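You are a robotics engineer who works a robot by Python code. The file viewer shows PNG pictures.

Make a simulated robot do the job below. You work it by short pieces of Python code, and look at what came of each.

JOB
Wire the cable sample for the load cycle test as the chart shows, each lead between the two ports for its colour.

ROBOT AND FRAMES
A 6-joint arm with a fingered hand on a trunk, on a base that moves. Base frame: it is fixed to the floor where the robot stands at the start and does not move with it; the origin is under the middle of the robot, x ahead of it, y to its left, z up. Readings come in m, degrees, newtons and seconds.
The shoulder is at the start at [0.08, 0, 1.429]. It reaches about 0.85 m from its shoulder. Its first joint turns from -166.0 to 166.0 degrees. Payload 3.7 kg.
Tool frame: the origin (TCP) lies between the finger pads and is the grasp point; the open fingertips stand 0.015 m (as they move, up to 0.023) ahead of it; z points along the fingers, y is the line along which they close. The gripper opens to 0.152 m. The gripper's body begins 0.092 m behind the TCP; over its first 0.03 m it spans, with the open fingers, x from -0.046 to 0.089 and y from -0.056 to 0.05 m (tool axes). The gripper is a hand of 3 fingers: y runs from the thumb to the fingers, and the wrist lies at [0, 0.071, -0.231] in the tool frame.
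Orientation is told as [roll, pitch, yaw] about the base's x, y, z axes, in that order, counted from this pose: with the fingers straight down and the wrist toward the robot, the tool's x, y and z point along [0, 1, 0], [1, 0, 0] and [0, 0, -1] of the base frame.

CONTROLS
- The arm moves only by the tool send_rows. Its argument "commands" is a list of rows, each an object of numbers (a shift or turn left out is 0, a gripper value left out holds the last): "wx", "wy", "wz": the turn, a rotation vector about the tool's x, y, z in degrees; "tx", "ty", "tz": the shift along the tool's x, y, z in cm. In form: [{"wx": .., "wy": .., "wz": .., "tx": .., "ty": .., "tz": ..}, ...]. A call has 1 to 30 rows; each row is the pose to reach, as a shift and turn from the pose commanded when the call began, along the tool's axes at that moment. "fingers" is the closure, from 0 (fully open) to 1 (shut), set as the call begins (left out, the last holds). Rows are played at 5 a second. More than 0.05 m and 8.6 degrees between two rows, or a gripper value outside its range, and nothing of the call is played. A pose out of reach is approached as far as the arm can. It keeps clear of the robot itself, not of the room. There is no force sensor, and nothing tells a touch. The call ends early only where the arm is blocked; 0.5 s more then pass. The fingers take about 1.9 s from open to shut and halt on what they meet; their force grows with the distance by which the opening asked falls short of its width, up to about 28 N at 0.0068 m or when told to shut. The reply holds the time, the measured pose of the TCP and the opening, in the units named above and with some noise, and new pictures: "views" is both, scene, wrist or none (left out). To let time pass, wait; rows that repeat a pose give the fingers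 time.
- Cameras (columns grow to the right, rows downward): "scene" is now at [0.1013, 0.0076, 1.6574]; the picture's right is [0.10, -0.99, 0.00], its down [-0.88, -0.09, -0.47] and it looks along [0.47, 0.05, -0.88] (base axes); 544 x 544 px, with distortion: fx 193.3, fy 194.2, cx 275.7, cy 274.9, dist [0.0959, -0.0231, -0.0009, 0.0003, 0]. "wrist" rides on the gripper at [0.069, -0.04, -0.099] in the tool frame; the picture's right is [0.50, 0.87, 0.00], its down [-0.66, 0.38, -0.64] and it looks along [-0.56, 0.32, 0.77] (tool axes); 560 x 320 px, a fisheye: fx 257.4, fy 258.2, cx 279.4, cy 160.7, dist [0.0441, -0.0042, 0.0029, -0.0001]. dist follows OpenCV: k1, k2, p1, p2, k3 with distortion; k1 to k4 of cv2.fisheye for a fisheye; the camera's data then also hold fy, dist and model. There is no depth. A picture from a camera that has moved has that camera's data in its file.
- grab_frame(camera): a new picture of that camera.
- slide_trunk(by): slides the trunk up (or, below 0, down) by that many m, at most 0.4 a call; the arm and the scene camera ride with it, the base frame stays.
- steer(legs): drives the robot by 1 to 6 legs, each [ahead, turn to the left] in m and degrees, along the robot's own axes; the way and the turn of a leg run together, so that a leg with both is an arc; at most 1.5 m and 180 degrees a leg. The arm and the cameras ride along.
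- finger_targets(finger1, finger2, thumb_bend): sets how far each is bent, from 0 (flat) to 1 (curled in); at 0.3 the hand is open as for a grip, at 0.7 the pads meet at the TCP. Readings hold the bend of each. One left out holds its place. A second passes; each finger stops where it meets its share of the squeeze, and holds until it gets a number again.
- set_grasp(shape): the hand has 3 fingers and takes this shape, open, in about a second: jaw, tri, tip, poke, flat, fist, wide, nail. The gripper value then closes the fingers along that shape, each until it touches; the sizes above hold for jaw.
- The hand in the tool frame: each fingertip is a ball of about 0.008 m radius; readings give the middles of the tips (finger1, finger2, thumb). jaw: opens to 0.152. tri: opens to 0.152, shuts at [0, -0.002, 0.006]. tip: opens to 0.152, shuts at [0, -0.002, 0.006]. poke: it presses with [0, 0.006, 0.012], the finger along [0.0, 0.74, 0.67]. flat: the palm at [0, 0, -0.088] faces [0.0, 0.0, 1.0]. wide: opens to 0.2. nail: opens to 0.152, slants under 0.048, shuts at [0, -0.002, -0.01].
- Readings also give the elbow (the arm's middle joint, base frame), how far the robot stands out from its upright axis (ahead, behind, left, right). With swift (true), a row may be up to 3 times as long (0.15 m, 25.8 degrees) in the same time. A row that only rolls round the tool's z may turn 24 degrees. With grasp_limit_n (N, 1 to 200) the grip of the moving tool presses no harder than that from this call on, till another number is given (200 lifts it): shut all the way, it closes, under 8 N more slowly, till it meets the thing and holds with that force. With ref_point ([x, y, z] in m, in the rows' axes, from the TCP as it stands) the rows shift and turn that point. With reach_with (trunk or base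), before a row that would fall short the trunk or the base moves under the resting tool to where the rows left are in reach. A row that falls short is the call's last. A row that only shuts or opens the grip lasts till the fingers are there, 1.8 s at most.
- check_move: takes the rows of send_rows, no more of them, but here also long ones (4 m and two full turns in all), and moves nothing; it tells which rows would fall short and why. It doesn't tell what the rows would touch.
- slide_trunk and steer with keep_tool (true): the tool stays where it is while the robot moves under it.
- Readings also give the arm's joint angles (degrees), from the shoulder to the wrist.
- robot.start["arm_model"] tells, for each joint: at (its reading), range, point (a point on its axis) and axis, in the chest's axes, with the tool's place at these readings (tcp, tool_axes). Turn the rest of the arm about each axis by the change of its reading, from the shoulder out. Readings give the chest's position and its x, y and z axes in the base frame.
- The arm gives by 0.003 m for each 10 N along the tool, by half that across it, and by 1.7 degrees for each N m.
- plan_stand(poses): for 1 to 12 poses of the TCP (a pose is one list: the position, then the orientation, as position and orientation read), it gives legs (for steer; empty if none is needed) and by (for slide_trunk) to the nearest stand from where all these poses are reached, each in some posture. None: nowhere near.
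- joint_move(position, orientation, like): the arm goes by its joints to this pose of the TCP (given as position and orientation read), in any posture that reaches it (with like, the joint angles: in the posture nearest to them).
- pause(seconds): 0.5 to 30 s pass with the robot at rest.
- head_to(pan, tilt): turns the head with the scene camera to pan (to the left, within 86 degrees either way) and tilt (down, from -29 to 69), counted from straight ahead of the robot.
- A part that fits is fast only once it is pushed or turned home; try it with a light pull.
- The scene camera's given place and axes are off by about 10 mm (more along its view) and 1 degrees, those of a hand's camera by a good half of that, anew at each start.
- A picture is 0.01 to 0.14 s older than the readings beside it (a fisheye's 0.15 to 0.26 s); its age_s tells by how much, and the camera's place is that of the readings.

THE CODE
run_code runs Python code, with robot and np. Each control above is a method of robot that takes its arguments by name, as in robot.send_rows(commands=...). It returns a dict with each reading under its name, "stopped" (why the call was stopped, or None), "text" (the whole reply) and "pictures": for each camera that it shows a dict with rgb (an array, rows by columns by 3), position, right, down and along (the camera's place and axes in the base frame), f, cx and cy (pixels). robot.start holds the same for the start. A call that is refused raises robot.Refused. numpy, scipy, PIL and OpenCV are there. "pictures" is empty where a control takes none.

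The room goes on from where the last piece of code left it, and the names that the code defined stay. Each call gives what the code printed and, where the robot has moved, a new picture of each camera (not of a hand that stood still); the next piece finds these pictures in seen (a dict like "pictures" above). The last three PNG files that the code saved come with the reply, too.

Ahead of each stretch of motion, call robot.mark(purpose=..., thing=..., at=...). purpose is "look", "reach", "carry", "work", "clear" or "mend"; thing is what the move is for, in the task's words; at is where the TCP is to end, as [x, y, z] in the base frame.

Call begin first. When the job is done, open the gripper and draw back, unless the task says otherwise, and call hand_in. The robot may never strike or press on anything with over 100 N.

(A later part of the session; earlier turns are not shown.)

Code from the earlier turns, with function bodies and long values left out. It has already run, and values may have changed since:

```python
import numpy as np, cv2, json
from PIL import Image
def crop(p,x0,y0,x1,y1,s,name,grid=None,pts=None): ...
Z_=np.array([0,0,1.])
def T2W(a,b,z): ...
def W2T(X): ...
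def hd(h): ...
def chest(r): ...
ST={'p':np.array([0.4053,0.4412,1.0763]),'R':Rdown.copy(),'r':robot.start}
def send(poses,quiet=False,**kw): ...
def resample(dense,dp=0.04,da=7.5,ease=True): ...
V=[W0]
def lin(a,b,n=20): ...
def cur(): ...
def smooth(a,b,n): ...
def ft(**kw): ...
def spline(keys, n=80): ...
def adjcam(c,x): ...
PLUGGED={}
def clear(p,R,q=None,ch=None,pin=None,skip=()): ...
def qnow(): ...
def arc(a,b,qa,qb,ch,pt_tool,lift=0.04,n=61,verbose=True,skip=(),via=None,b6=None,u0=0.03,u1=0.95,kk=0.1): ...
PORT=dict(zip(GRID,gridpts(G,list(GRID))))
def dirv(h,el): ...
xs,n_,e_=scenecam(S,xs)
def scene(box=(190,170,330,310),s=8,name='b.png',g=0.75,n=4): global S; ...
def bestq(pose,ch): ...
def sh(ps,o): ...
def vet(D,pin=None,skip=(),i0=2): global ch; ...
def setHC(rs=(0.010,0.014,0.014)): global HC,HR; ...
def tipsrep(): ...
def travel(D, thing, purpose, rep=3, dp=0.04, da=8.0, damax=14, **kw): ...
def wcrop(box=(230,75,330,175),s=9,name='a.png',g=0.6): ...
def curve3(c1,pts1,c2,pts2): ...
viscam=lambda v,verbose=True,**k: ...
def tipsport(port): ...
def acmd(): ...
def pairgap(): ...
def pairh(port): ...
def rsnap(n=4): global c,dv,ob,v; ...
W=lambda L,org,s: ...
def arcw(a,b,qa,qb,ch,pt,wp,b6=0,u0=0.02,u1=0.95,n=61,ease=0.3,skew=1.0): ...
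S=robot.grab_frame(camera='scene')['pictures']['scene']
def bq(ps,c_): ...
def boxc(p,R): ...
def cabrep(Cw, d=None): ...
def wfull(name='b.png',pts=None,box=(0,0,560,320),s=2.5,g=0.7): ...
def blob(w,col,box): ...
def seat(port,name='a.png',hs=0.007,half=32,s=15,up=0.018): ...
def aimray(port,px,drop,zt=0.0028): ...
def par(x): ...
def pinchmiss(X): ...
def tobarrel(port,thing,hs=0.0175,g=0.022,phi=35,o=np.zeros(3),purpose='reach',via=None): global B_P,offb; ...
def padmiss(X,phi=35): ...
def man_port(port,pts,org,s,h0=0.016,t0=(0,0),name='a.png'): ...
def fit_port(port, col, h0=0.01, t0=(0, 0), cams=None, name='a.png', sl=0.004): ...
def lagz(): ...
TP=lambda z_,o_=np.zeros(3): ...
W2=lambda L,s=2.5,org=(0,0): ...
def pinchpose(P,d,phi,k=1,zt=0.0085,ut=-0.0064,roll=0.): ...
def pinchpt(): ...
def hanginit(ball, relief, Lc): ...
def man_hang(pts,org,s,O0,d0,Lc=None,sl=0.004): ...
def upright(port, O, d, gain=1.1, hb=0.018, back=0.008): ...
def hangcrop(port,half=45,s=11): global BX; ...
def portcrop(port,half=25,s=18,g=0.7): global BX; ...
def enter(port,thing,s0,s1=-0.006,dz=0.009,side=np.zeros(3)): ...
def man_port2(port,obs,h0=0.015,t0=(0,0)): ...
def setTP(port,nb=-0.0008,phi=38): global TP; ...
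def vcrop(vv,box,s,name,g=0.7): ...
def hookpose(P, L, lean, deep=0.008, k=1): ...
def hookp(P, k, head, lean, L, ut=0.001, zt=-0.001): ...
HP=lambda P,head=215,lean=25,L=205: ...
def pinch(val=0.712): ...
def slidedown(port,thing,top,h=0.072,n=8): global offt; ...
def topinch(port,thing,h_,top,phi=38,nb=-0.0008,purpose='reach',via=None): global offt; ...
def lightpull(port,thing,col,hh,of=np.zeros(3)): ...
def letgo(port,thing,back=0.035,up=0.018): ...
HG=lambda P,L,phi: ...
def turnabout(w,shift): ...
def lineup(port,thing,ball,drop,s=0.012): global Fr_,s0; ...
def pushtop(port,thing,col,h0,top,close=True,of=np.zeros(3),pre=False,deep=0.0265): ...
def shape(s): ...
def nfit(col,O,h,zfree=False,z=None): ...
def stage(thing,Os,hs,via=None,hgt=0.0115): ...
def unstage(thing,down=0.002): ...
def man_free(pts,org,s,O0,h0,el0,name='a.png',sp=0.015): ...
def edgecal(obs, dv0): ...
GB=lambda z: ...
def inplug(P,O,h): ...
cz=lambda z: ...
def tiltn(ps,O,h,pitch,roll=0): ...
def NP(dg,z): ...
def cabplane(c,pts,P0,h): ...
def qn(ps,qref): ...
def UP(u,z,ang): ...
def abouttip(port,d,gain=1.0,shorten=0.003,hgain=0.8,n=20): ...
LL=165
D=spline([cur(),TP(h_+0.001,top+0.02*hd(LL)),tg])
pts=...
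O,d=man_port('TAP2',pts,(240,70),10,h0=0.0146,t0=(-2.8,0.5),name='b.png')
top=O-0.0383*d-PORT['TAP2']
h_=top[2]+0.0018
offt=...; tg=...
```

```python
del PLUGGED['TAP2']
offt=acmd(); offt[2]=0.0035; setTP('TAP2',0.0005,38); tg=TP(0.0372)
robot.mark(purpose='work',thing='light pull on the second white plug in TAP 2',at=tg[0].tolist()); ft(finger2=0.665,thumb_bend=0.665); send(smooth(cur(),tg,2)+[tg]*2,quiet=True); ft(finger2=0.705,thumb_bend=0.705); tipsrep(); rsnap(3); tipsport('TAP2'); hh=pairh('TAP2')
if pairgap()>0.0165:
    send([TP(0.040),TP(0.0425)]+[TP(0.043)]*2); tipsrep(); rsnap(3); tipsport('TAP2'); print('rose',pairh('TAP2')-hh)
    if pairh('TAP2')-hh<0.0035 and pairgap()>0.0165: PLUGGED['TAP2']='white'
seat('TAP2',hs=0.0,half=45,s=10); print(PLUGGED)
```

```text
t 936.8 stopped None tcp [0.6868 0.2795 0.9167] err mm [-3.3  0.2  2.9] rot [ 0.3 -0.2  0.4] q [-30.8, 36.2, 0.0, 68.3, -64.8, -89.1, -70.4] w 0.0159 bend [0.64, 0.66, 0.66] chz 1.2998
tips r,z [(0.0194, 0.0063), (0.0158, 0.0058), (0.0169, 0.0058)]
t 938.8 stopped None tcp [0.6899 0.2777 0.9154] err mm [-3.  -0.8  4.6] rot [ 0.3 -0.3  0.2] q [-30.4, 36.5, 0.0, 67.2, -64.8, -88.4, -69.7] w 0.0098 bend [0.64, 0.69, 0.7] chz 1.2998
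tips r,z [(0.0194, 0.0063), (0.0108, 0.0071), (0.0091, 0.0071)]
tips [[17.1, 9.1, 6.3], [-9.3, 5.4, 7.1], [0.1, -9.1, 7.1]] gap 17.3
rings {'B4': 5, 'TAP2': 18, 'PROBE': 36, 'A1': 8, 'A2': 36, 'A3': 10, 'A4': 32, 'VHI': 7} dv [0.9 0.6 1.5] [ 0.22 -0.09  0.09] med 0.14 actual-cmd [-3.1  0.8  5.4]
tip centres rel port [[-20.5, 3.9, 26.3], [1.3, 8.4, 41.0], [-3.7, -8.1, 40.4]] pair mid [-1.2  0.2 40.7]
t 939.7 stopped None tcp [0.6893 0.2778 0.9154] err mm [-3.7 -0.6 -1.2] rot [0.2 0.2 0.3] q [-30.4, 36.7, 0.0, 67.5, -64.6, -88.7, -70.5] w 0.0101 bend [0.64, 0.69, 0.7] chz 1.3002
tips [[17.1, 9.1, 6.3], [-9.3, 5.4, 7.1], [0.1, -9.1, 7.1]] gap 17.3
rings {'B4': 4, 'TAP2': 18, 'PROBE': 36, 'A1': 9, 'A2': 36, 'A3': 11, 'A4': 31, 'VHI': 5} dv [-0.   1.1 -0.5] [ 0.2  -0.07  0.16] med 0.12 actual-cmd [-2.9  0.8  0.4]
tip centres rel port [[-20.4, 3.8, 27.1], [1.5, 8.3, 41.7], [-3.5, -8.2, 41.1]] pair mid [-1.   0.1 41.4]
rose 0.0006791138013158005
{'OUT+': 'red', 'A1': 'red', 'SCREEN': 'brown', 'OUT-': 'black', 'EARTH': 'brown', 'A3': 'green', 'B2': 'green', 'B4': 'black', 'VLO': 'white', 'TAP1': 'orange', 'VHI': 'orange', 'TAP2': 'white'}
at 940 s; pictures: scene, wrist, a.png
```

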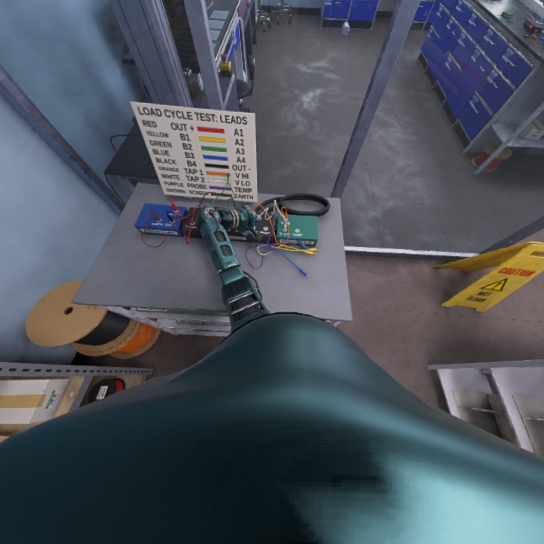

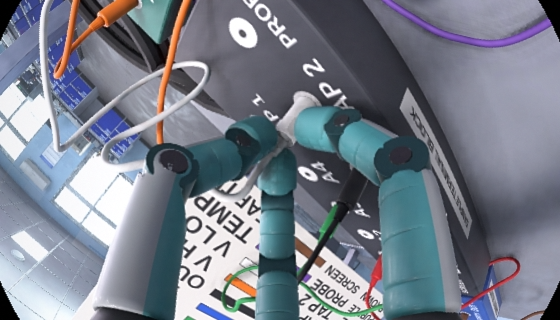

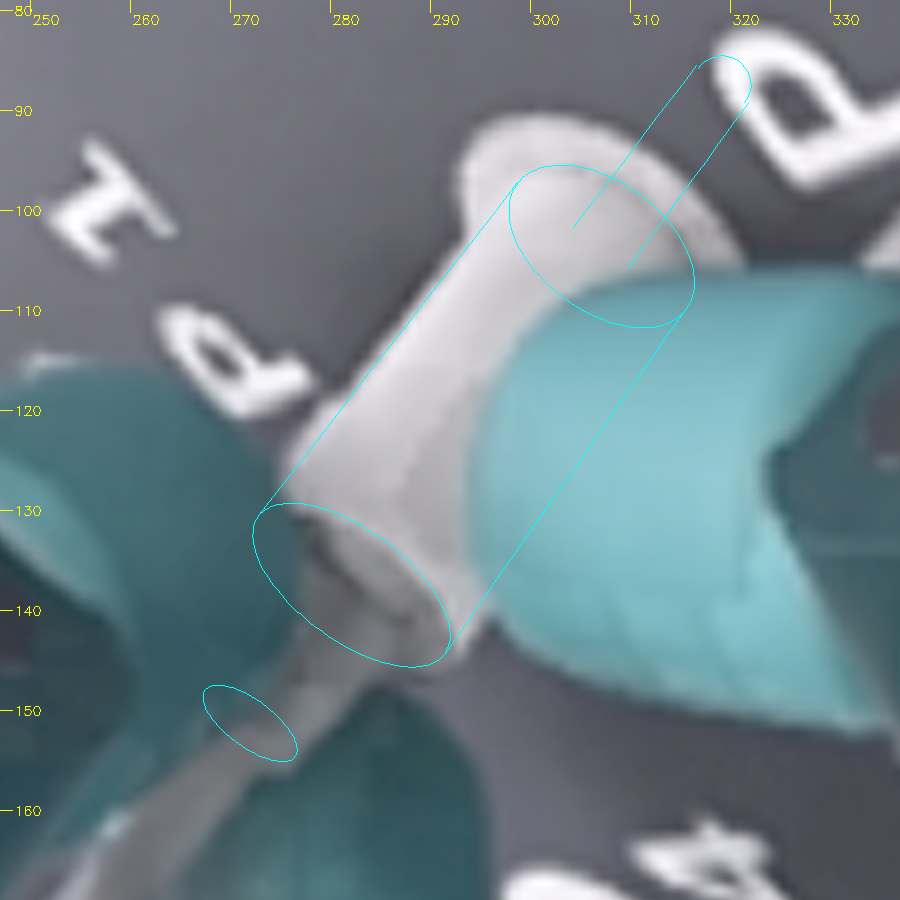

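```python
for i in range(-26,0): print(i,W2T(np.array(V[i]['r']['position'])).round(3),V[i]['r']['time'],end=' | ')
scene((245,205,315,275),14,'a.png',0.8,10); Sc=adjcam(S,xs)
```

```text
-26 [0.602 0.198 0.872] 881.3 | -25 [0.607 0.198 0.865] 883.0 | -24 [0.637 0.212 0.981] 886.1 | -23 [0.691 0.278 1.044] 889.3 | -22 [0.693 0.275 1.018] 891.8 | -21 [0.693 0.275 1.018] 891.8 | -20 [0.697 0.284 1.   ] 895.2 | -19 [0.689 0.28  0.957] 897.9 | -18 [0.689 0.28  0.957] 898.8 | -17 [0.689 0.28  0.957] 898.8 | -16 [0.635 0.27  0.95 ] 901.4 | -15 [0.637 0.285 0.918] 904.0 | -14 [0.634 0.284 0.916] 906.5 | -13 [0.694 0.281 1.036] 910.8 | -12 [0.664 0.296 1.016] 913.3 | -11 [0.672 0.296 1.004] 916.7 | -10 [0.705 0.263 1.009] 919.6 | -9 [0.721 0.213 0.99 ] 922.7 | -8 [0.721 0.213 0.99 ] 923.6 | -7 [0.647 0.293 0.94 ] 927.0 | -6 [0.678 0.283 0.931] 928.7 | -5 [0.68 0.28 0.93] 929.8 | -4 [0.682 0.281 0.912] 934.7 | -3 [0.685 0.28  0.917] 935.8 | -2 [0.69  0.278 0.915] 938.8 | -1 [0.689 0.278 0.915] 939.7 |
at 940 s; pictures: a.png
```

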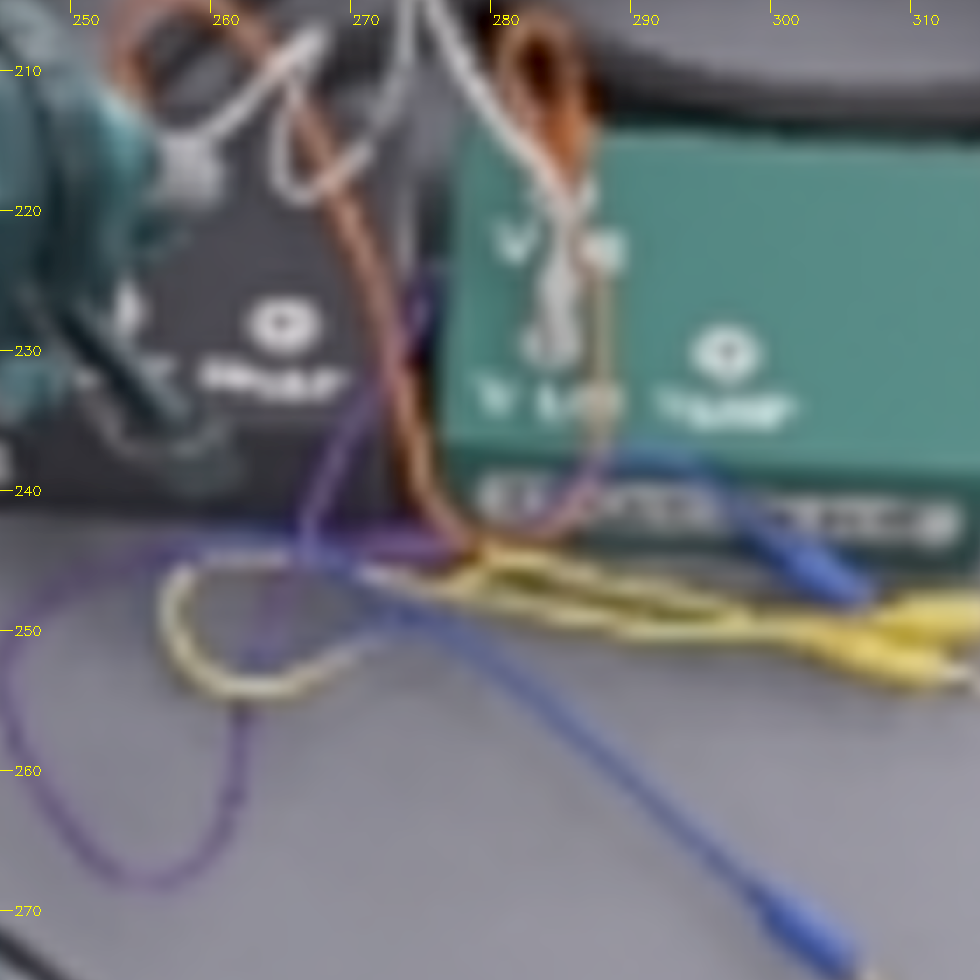

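```python
c1=viscam(V[-24])[0]; c2=viscam(V[-16])[0]; c3=viscam(V[-15])[0]
p1=W2([(600,62),(620,63),(650,70),(690,78),(740,88),(790,94),(840,97),(885,97),(960,92),(1020,90)])
p2=W2([(240,215),(252,200),(275,170),(305,145),(345,112),(390,72),(435,32),(470,0)])
p3=W2([(182,305),(188,275),(215,240),(260,190),(310,130),(360,68),(400,20),(415,0)])
print(W2T(c1['position']),W2T(c2['position']),W2T(c3['position']))
print(curve3(c2,p2,c1,p1).round(4)); print(curve3(c3,p3,c1,p1).round(4))
pS=W([(425,290),(410,335),(380,395),(345,440),(320,495),(305,545),(275,590),(255,660),(240,740)],(245,205),14); print(curve3(c1,p1,Sc,pS).round(4))
o=crop(V[-16],70,30,150,110,12,None,10); Image.fromarray((255*(o/255.)**0.7).astype(np.uint8)).save('a.png'); o=crop(V[-24],210,0,310,60,10,None,10); Image.fromarray((255*(o/255.)**0.7).astype(np.uint8)).save('b.png')
```

```text
rings {'B1': 32, 'B2': 27, 'B3': 36, 'B4': 9, 'TAP2': 14, 'PROBE': 36, 'A2': 29, 'A3': 10, 'TAP1': 18, 'VHI': 11} dv [ 1.3 -1.1  0.6] [ 0.13 -0.06  0.12] med 0.14 actual-cmd [-2.  -2.5  3.9]
rings {'SCREEN': 11, 'B1': 24, 'B2': 24, 'B3': 24, 'B4': 22, 'TAP2': 14, 'PROBE': 36, 'VLO': 27, 'A1': 21, 'A2': 19, 'A4': 36, 'VHI': 25} dv [ 2.  -1.5  1.6] [ 0.17 -0.06  0.01] med 0.11 actual-cmd [-0.8 -2.1  5. ]
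rings {'SCREEN': 27, 'B1': 36, 'B2': 27, 'B3': 36, 'PROBE': 26, 'VLO': 16, 'A1': 16, 'A2': 36, 'A4': 33, 'TAP1': 4, 'VHI': 26} dv [ 2.2 -1.4  2.1] [ 0.17 -0.05  0.08] med 0.14 actual-cmd [-1.  -1.5  5.3]
[0.5676 0.1289 1.0434] [0.5706 0.188  1.0207] [0.5676 0.2074 0.9877]
[[0.7217 0.1795 0.8634 0.124 ]
 [0.7086 0.1818 0.8696 0.0296]
 [0.6873 0.1853 0.8793 0.0765]
 [0.677  0.19   0.8785 0.2027]
 [0.6643 0.1957 0.877  0.105 ]
 [0.6508 0.2011 0.8738 0.0199]
 [0.6388 0.2061 0.8684 0.0459]
 [0.6294 0.2098 0.8629 0.1025]]
[[0.7231 0.1811 0.8603 0.013 ]
 [0.6932 0.1849 0.8757 0.0239]
 [0.6775 0.1904 0.8781 0.0764]
 [0.6633 0.1972 0.8747 0.225 ]
 [0.6483 0.2033 0.8702 0.361 ]
 [0.6337 0.2081 0.8657 0.1174]
 [0.624  0.2115 0.8589 0.1513]
 [0.6196 0.2125 0.8571 0.1072]]
[[0.74   0.1803 0.8517 0.8215]
 [0.7247 0.1809 0.8595 0.0147]
 [0.7006 0.1814 0.8759 0.0396]
 [0.68   0.1838 0.8863 0.0342]
 [0.6614 0.1877 0.8924 0.031 ]
 [0.6522 0.1958 0.8833 0.0253]
 [0.6409 0.2021 0.8759 0.0024]
 [0.6293 0.206  0.8708 0.0527]
 [0.6129 0.2182 0.8451 0.0063]
 [0.5944 0.2216 0.839  0.0141]]
at 940 s; pictures: a.png, b.png
```

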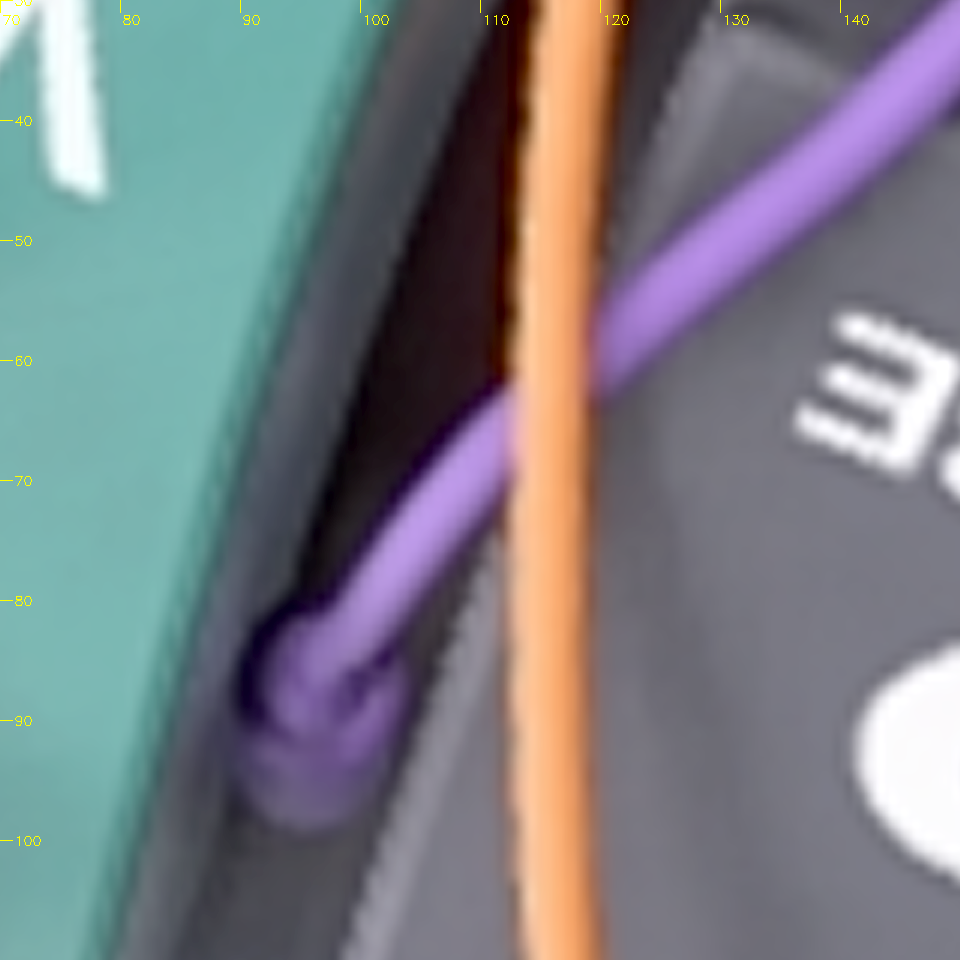

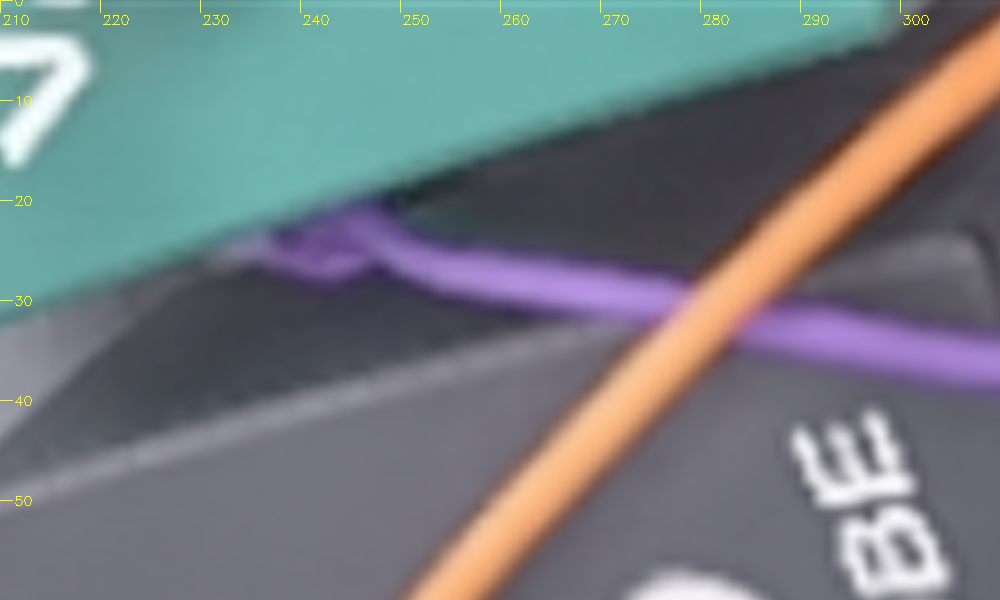

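```python
ch=chest(ST['r']); setHC((0.018,0.018,0.018)); Cw=np.array([T2W(*x) for x in [(0.677,0.190,0.8783),(0.664,0.1964,0.876),(0.6495,0.2022,0.872),(0.6365,0.207,0.867),(0.627,0.2105,0.861)]]); Pg=T2W(0.643,0.2046,0.8698); off=T2W(-0.002,0,0.003)
pg=sh(pinchpose(Pg,dirv(-21,20),70,zt=0.0088),off); hv=(pg[0]-0.028*pg[1][:,2]+0.014*Z_,pg[1]); qb,m_=bestq(hv,ch); print(qb.round(),m_,bq(pg,ch),clear(*pg))
p0,R0_=cur(); a0=(p0-0.003*Z_,R0_); a1=(p0+0.030*hd(LL)+0.010*Z_,R0_); a2=(p0+0.06*hd(LL+8)+0.035*Z_,R0_); qa=qn(a2,qnow()); print(qa.round())
D1=spline([a0,a1,a2],20); D2=arcw(a2,hv,qa,qb,ch,np.zeros(3),[(0.595,0.275,0.965),(0.585,0.235,0.945)],b6=0); D=D1+D2[1:]; vet(D,skip=('TAP2',))
for p,R in D2[::6]: print(W2T(p).round(3),'z',W2T(R[:,2]).round(2),'cam',W2T(p+R@np.array([0.069,-0.04,-0.099])).round(3))
```

```text
[-10.  20.   0. 105.  21. -93.  85.] 22.15908738610156 (30, [96, -85, 81]) {'table': (35, 6), 'box': (-8, 12), 'chart': (164, 2), 'plugs': (51, 2)}
[-35.  30.   0.  87. -67. -98. -81.]
q end [-10.  20.   0. 105.  21. -93.  85.] margin 9.4 min|q6| 88.0 {'table': (67, 0, 2), 'box': (14, 0, 2), 'chart': (109, 8, 2), 'plugs': (20, 8, 3)}
[0.633 0.286 0.952] z [ 0.59 -0.16 -0.79] cam [0.526 0.243 1.005]
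[0.618 0.284 0.959] z [ 0.66 -0.05 -0.75] cam [0.504 0.24  0.993]
[0.605 0.281 0.964] z [ 0.75  0.06 -0.65] cam [0.483 0.245 0.972]
[0.594 0.274 0.965] z [ 0.84  0.11 -0.53] cam [0.468 0.26  0.95 ]
[0.587 0.262 0.961] z [ 0.91  0.08 -0.41] cam [0.464 0.281 0.934]
[0.583 0.248 0.954] z [ 0.94 -0.02 -0.34] cam [0.471 0.305 0.933]
[0.585 0.235 0.945] z [ 0.92 -0.14 -0.36] cam [0.492 0.322 0.947]
[0.591 0.226 0.937] z [ 0.86 -0.24 -0.45] cam [0.523 0.327 0.971]
[0.601 0.219 0.929] z [ 0.76 -0.28 -0.58] cam [0.559 0.319 0.996]
[0.614 0.215 0.921] z [ 0.65 -0.26 -0.71] cam [0.597 0.3   1.013]
[0.627 0.211 0.913] z [ 0.6  -0.23 -0.77] cam [0.621 0.288 1.014]
at 940 s; pictures: none, as the robot has not moved
```

```python
robot.mark(purpose='clear',thing='the second white plug seated in TAP 2',at=a2[0].tolist()); send([a0],quiet=True); send([a0,a0]+resample(D1,dp=0.018,da=5),fingers=0.865,quiet=True)
travel(D2,'cable of the purple plug','reach',rep=3); rsnap(4); wfull('b.png',Cw)
```

```text
t 948.2 stopped None tcp [0.6229 0.2117 0.9143] err mm [-4.6  0.4  1.2] rot [ 0.4 -0.2  0. ] q [-10.0, 19.8, 0.0, 105.8, 21.0, -93.2, 85.5] w 0.0207 bend [0.65, 0.65, 0.64] chz 1.3004
rings {'PROBE': 36, 'VLO': 23, 'TEMP': 8, 'VHI': 25} dv [ 1.8  1.2 -0. ] [ 0.11 -0.06 -0.01] med 0.12 actual-cmd [-1.8  1.   4.4]
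at 948 s; pictures: scene, wrist, b.png
```

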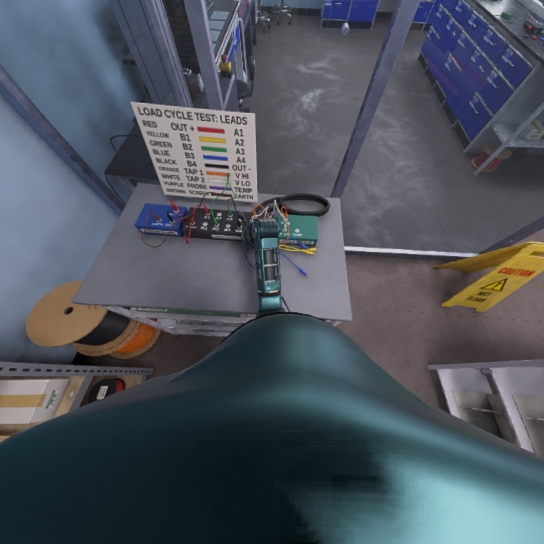

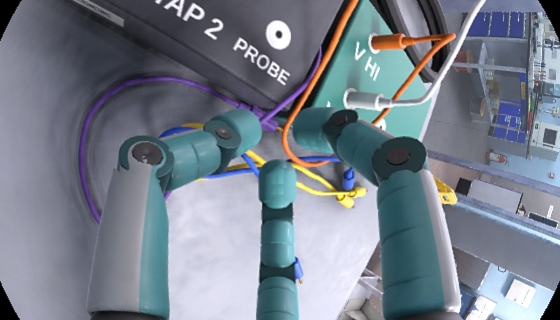

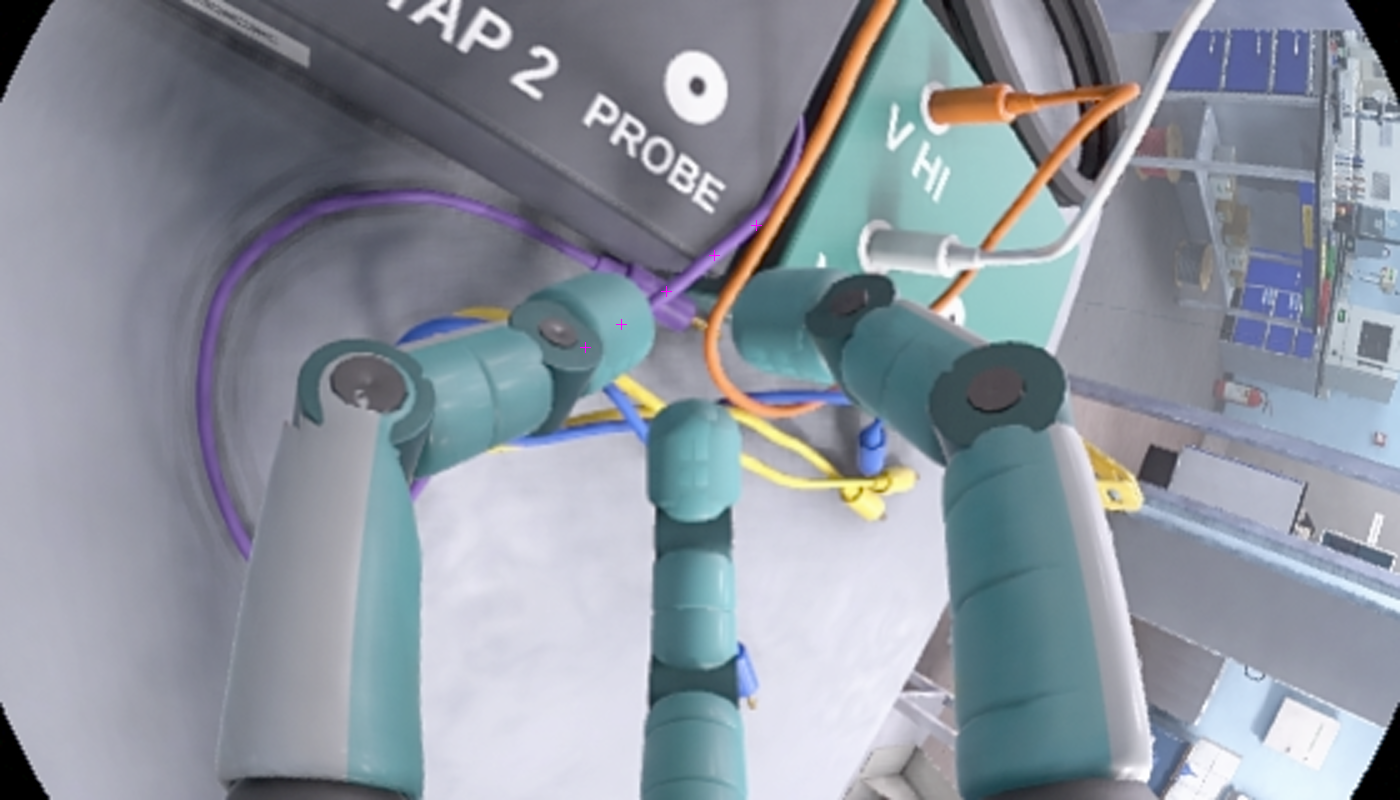

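```python
import inspect
rsnap(4); wfull('a.png',Cw); scene(box=(170,150,370,330),s=6,name='b.png'); Sc=adjcam(S,xs)
print(np.round([W2T(x) for x in Cw],4)); print(W2T(Pg)); print(ST['r']['joints'] if 'joints' in ST['r'] else qnow())
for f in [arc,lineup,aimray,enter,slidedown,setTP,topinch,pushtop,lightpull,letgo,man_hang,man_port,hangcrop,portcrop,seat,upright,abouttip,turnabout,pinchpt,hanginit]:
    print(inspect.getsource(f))
```

```text
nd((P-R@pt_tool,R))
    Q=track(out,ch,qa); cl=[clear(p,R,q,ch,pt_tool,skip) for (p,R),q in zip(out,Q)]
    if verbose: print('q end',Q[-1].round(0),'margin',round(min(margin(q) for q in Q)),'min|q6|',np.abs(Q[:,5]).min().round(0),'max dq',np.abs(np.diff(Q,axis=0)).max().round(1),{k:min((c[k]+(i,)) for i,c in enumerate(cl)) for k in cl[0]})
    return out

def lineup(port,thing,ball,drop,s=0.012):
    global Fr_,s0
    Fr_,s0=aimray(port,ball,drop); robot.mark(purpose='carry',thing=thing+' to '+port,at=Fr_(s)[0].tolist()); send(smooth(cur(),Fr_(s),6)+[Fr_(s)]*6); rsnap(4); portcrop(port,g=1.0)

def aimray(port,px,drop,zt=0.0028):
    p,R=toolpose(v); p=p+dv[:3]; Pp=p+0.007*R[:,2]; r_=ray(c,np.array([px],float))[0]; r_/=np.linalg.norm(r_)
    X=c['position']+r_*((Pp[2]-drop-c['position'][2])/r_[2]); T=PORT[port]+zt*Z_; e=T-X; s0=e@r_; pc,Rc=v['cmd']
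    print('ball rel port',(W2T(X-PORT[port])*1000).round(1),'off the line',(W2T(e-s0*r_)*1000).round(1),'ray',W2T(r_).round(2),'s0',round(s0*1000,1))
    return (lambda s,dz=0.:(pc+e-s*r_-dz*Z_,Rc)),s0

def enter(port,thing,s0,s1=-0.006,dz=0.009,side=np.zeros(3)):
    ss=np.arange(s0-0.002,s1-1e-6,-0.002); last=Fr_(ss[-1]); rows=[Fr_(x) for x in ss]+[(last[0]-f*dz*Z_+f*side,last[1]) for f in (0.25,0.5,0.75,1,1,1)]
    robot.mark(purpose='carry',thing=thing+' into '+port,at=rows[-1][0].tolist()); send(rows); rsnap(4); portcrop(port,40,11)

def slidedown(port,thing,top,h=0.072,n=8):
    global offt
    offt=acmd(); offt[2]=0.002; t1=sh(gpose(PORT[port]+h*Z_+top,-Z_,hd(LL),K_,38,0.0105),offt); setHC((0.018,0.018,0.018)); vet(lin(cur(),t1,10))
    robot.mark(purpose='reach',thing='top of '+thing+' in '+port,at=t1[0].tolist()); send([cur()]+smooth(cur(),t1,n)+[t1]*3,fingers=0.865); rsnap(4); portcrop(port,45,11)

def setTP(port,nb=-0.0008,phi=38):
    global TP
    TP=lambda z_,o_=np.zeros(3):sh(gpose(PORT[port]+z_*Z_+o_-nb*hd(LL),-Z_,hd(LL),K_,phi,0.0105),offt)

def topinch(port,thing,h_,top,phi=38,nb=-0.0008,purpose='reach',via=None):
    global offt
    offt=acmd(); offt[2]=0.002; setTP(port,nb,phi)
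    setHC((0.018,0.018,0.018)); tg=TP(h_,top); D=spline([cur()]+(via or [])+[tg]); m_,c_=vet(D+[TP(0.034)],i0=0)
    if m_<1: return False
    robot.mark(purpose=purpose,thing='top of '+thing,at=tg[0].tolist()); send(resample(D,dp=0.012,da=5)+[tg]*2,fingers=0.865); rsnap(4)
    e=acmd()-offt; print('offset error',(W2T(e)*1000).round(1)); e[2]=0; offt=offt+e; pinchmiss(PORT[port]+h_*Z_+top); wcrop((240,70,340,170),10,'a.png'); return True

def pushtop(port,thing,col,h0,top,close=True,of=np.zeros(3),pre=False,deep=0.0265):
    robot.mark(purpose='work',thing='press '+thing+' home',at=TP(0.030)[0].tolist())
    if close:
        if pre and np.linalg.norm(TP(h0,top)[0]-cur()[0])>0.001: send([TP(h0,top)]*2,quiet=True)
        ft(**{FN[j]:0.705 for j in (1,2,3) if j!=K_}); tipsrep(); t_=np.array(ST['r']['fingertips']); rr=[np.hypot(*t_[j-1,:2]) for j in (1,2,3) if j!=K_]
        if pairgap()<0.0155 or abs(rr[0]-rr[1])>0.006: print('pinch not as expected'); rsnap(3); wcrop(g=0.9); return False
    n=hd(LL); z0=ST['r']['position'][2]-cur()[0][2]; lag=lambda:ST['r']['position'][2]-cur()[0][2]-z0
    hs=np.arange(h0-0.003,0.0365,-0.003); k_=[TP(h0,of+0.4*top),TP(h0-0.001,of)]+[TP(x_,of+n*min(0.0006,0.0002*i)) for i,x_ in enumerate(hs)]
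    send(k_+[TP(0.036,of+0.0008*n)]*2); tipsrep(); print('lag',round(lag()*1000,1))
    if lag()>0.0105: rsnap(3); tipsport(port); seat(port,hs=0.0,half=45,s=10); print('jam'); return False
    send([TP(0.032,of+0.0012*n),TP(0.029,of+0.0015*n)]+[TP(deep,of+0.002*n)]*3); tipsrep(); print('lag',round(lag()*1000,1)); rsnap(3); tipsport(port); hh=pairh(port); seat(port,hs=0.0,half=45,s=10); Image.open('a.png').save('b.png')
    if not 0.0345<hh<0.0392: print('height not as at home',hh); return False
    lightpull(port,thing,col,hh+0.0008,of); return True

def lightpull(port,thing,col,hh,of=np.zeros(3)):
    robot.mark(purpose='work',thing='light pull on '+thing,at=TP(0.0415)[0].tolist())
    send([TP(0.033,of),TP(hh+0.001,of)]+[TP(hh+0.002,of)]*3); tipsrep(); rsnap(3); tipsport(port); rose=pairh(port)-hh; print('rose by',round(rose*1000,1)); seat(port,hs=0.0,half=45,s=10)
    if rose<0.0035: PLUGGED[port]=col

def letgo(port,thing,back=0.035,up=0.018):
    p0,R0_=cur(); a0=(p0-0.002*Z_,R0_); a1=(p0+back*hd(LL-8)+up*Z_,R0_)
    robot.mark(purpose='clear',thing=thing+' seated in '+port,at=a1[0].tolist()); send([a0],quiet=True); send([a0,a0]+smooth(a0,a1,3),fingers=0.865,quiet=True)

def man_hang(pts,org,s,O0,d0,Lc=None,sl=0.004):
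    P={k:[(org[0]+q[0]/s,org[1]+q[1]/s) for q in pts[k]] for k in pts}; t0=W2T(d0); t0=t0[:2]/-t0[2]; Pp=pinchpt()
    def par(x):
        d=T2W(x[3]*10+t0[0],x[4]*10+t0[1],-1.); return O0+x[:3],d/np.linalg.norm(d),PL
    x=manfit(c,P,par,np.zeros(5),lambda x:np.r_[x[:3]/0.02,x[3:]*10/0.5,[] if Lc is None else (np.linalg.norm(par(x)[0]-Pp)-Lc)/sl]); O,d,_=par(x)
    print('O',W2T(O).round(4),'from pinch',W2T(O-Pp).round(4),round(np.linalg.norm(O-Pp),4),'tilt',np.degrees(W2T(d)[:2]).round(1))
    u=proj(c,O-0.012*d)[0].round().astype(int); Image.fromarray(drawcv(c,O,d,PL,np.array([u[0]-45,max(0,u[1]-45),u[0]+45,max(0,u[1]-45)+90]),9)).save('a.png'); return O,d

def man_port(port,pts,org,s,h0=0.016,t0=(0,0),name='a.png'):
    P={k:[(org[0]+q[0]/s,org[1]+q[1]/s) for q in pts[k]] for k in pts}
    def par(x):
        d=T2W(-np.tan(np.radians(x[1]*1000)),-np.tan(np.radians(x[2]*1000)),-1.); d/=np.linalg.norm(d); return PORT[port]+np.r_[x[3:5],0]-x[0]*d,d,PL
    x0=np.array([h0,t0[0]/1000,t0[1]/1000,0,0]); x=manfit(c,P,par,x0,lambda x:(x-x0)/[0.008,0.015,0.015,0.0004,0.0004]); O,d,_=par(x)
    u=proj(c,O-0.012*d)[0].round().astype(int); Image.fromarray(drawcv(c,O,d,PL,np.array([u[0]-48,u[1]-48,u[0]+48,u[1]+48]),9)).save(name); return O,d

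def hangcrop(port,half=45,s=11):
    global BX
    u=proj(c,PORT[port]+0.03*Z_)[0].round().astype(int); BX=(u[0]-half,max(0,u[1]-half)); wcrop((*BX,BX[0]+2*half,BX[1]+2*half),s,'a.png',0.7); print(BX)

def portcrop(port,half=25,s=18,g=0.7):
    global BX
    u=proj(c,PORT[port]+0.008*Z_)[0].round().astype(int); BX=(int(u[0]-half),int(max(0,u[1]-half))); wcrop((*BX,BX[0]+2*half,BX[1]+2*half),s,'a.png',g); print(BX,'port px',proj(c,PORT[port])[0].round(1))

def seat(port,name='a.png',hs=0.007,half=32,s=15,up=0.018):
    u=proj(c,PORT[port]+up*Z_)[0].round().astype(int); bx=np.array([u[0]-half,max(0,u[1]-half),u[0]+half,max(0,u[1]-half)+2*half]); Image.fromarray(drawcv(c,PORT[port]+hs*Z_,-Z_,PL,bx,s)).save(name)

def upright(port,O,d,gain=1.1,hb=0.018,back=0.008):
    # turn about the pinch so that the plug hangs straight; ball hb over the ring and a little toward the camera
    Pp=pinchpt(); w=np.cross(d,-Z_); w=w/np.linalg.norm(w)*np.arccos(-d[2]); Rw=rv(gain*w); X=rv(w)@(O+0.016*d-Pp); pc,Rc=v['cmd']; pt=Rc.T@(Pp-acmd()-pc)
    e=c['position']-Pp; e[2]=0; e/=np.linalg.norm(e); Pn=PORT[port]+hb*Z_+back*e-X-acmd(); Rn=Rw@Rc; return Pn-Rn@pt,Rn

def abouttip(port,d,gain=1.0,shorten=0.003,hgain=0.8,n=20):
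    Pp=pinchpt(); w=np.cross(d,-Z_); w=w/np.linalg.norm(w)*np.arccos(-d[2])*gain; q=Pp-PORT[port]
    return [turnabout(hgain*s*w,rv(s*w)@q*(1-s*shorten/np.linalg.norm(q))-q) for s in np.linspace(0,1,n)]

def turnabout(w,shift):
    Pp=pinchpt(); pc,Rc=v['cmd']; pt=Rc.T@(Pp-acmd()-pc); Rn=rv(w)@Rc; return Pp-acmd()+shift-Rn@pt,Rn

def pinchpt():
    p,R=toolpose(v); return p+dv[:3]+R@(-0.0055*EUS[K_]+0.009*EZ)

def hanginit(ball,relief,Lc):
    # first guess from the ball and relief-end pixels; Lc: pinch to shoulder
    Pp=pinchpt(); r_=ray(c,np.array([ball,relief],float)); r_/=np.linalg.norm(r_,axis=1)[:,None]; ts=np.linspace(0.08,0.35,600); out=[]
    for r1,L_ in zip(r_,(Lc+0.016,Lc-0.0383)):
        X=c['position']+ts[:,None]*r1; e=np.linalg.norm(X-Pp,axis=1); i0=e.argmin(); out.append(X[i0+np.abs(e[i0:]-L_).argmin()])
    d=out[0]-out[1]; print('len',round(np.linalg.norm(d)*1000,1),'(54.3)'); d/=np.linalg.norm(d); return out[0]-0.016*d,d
at 948 s; pictures: a.png, b.png
```

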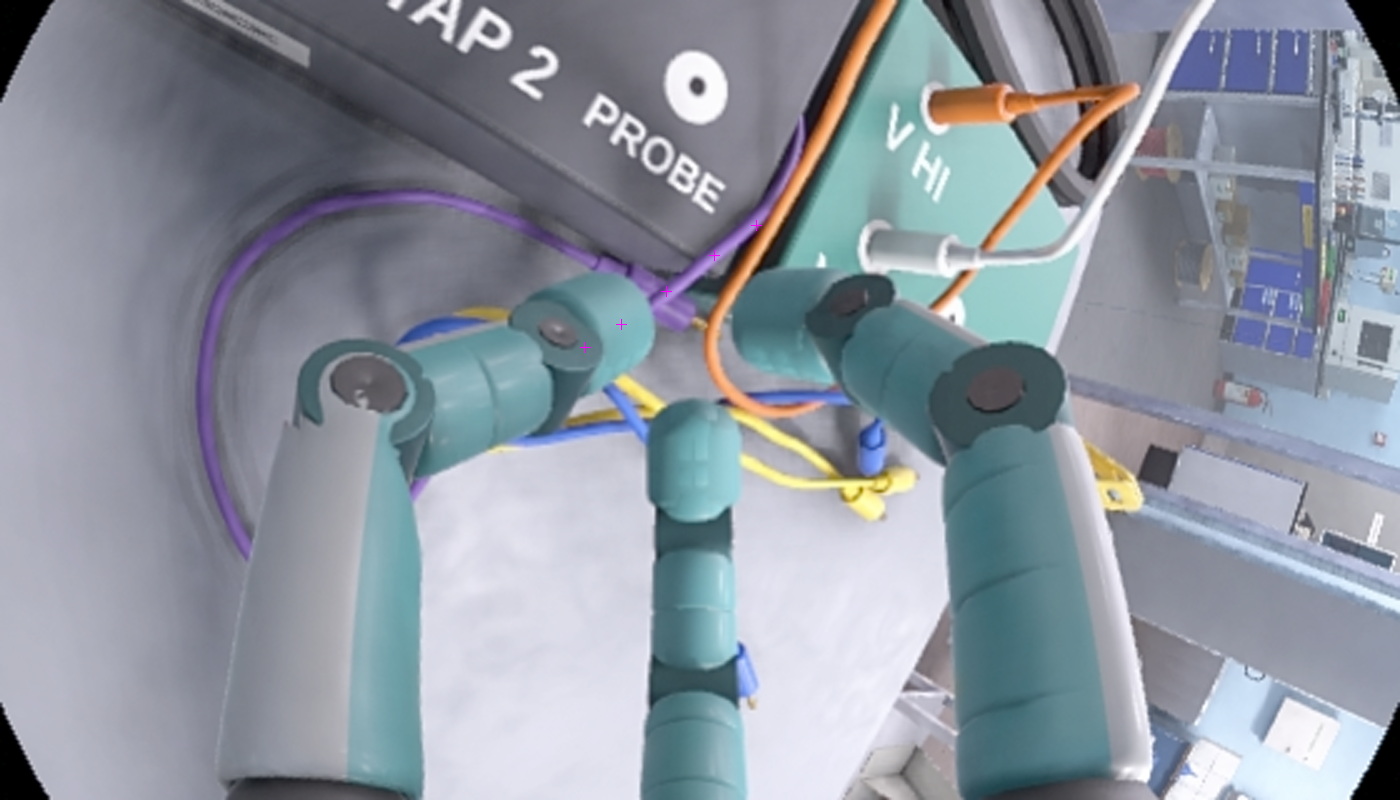

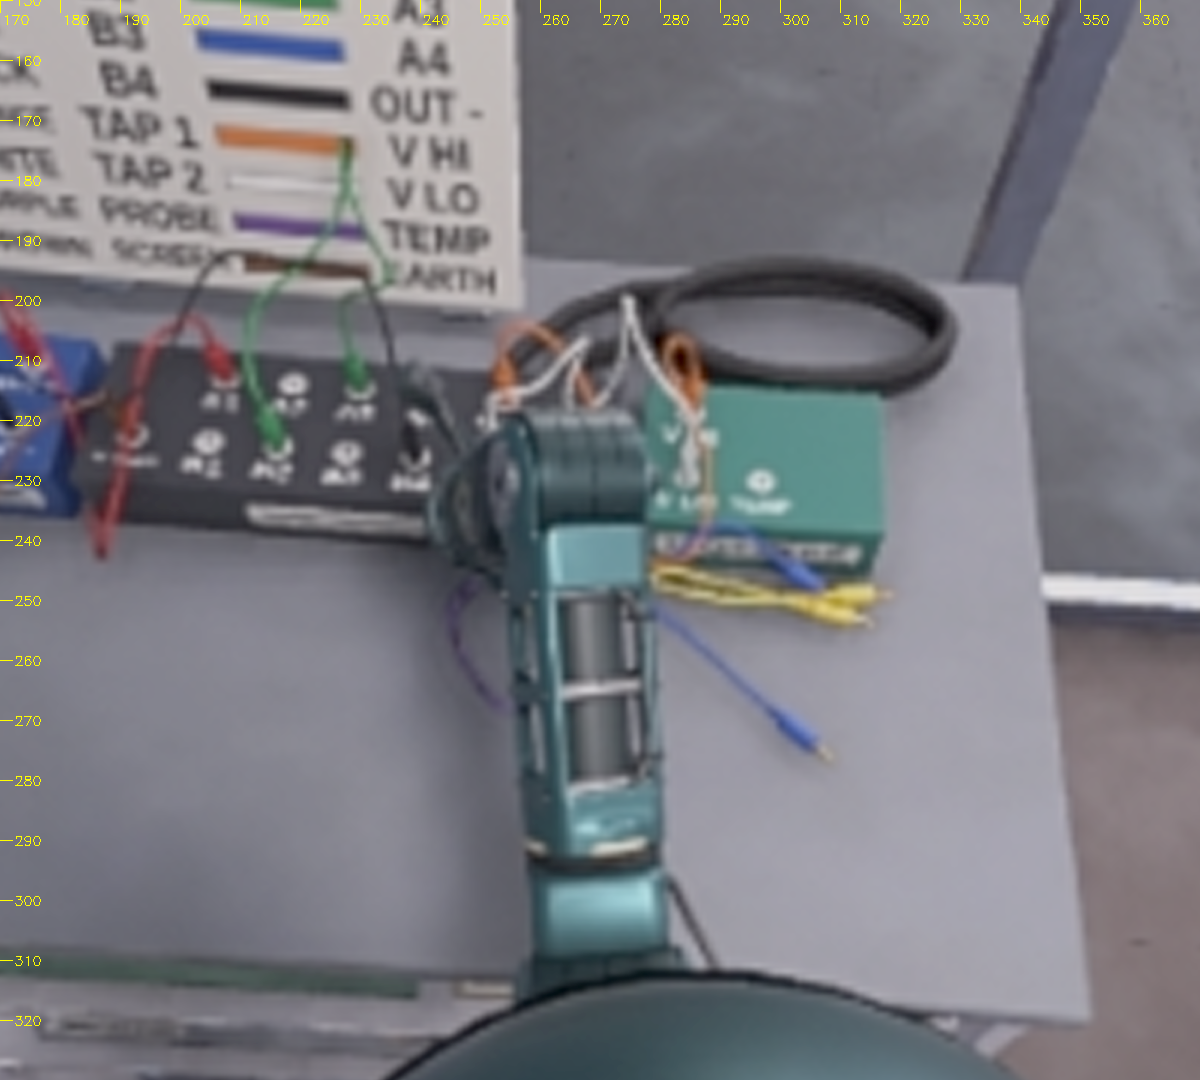

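```python
print(np.round([W2T(x) for x in Cw],4)); print(W2T(Pg)); print(qnow())
```

```text
[[0.677  0.19   0.8783]
 [0.664  0.1964 0.876 ]
 [0.6495 0.2022 0.872 ]
 [0.6365 0.207  0.867 ]
 [0.627  0.2105 0.861 ]]
[0.643  0.2046 0.8698]
[-10.   19.8   0.  105.8  21.  -93.2  85.5]
at 948 s; pictures: none, as the robot has not moved
```

```python
Pg=T2W(0.6405,0.2056,0.8688)
tg=sh(pinchpose(Pg,dirv(-21,20),70,zt=0.0088),acmd()); setHC((0.018,0.018,0.018))
D=lin(cur(),tg,20); vet(D); print(W2T(tg[0]),W2T(cur()[0]))
t_=np.array(ST['r']['fingertips']); print(np.round([W2T(tg[0]+acmd()+tg[1]@x) for x in t_],4))
```

```text
q end [ -9.  20.   0.  96.  22. -85.  81.] margin 22.4 min|q6| 85.0 {'table': (33, 6, 19), 'box': (-5, 12, 18), 'chart': (166, 2, 19), 'plugs': (53, 2, 18)}
[0.6416 0.2049 0.8752] [0.6275 0.2113 0.9131]
[[0.6565 0.1995 0.8859]
 [0.631  0.1917 0.8696]
 [0.6429 0.2216 0.8696]]
at 948 s; pictures: none, as the robot has not moved
```

```python
robot.mark(purpose='reach',thing='purple lead',at=tg[0].tolist())
send(smooth(cur(),tg,7)+[tg]*2,fingers=0.865); rsnap(4); wfull('b.png',Cw); wcrop((225,100,325,200),10,'a.png'); cabrep(Cw); print(acmd())
```

```text
t 950.1 stopped None tcp [0.637  0.2047 0.8798] err mm [-4.6 -0.2  4.6] rot [ 0.3 -0.6  0. ] q [-8.7, 19.2, 0.0, 97.9, 21.7, -85.6, 81.3] w 0.0211 bend [0.65, 0.65, 0.64] chz 1.2993
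rings {'PROBE': 36, 'VLO': 17, 'TEMP': 5, 'VHI': 20} dv [2.9 0.7 2.4] [ 0.03 -0.02  0.03] med 0.16 actual-cmd [-2.1  0.4  6.3]
cable from pair middle: side -0.8 above -4.0 | tip heights over table [68.9 51.5 51.7] dist [np.float64(14.5), np.float64(17.3), np.float64(15.8)]
[-0.0017  0.0013  0.0063]
at 950 s; pictures: scene, wrist, b.png, a.png
```

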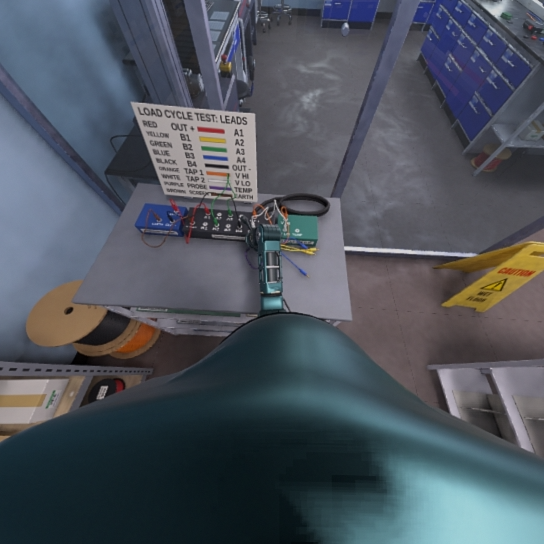

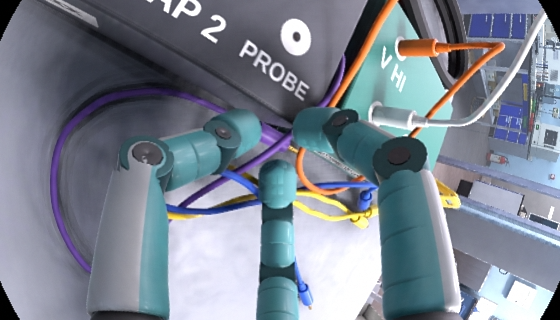

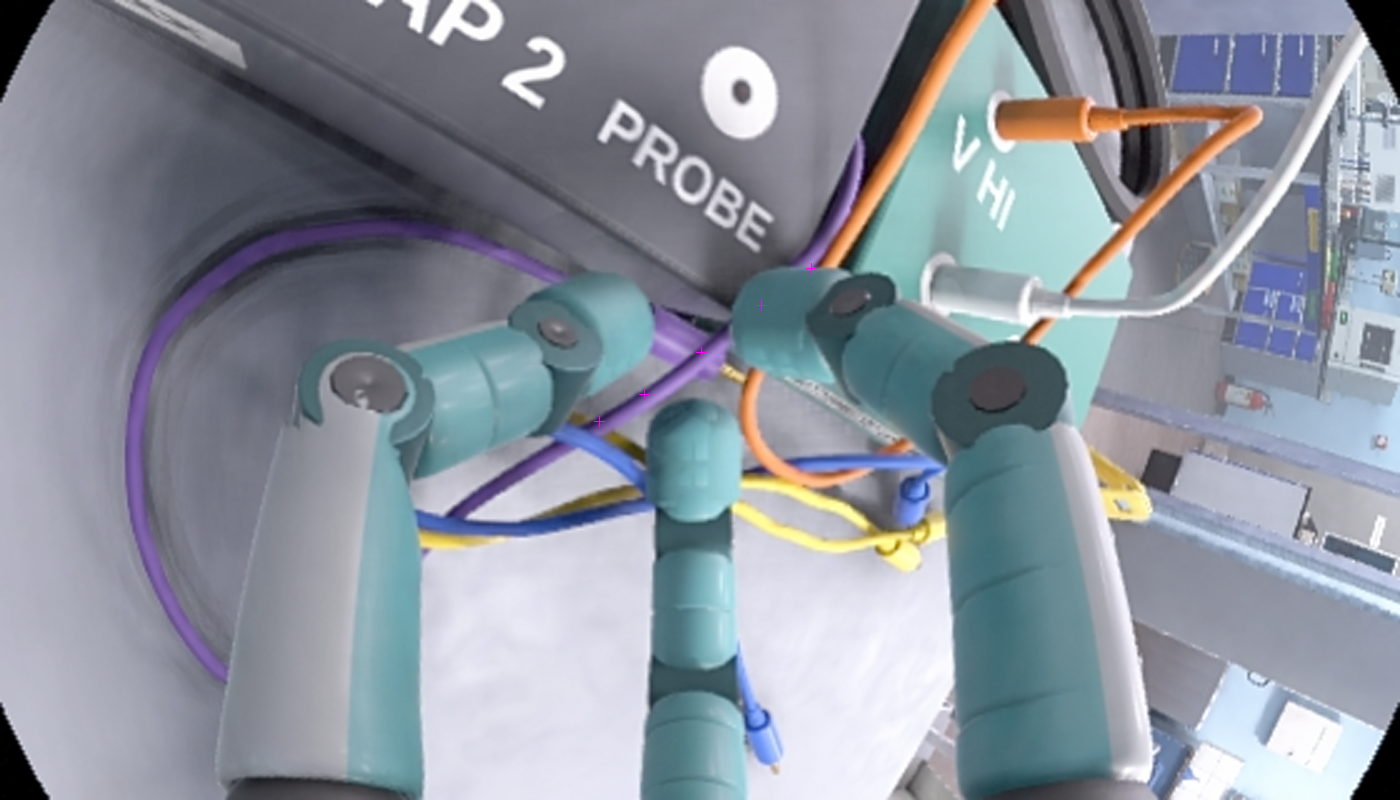

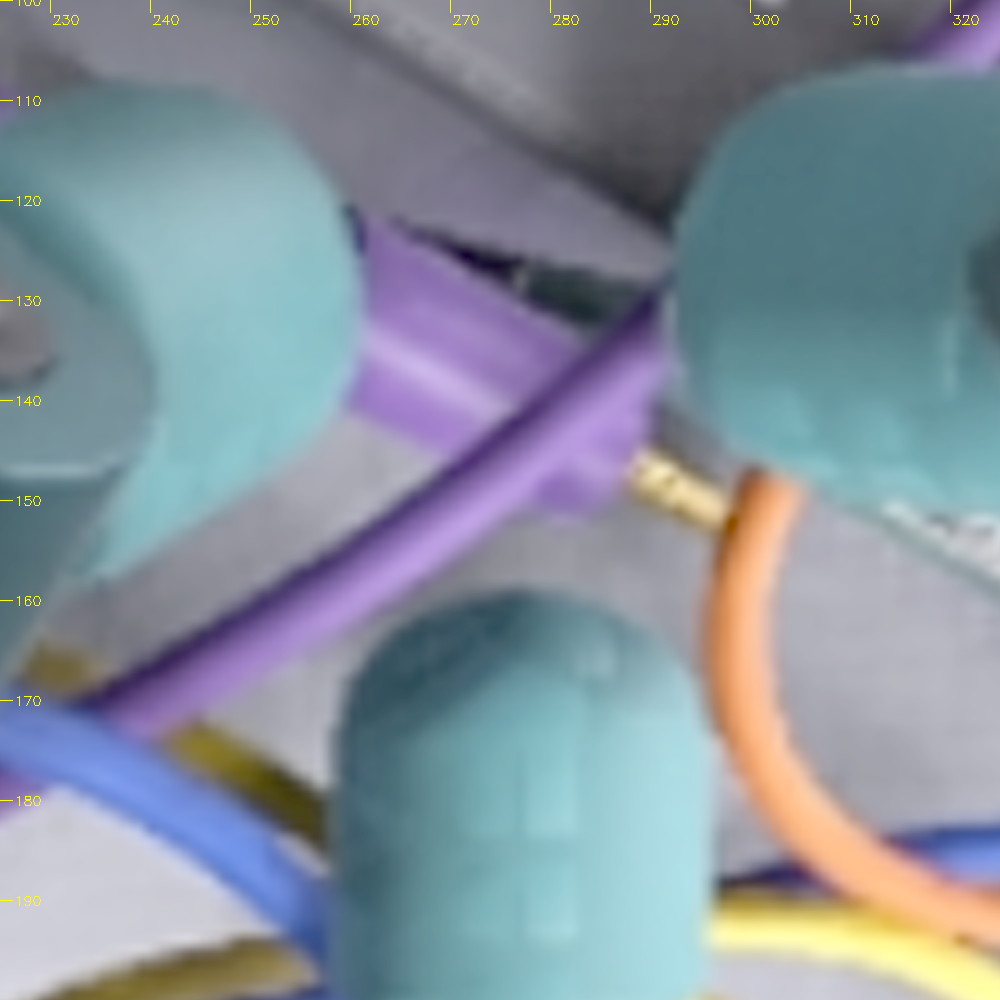

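```python
e_,ab_,n_=cabrep(Cw)
t2=(cur()[0]+e_-0.0012*n_,cur()[1]); send([t2]*2,quiet=True)
ft(finger2=0.682,thumb_bend=0.68); rsnap(4); wcrop((225,100,325,200),10,'a.png'); cabrep(Cw)
```

```text
cable from pair middle: side -0.8 above -4.0 | tip heights over table [68.9 51.5 51.7] dist [np.float64(14.5), np.float64(17.3), np.float64(15.8)]
t 951.6 stopped None tcp [0.6377 0.2054 0.8782] err mm [-4.6 -0.1  4.1] rot [ 0.2 -0.6  0. ] q [-8.9, 19.3, 0.0, 97.6, 21.5, -85.2, 81.4] w 0.0121 bend [0.65, 0.68, 0.67] chz 1.2993
tips r,z [(0.0189, 0.0062), (0.0125, 0.0057), (0.0115, 0.0059)]
rings {'PROBE': 36, 'VLO': 17, 'VHI': 21} dv [2.6 0.6 2. ] [ 0.04 -0.08  0.  ] med 0.15 actual-cmd [-2.6  0.5  6.8]
cable from pair middle: side -0.1 above -4.4 | tip heights over table [68.5 52.5 53.1] dist [np.float64(13.9), np.float64(11.4), np.float64(11.2)]
at 952 s; pictures: scene, wrist, a.png
```

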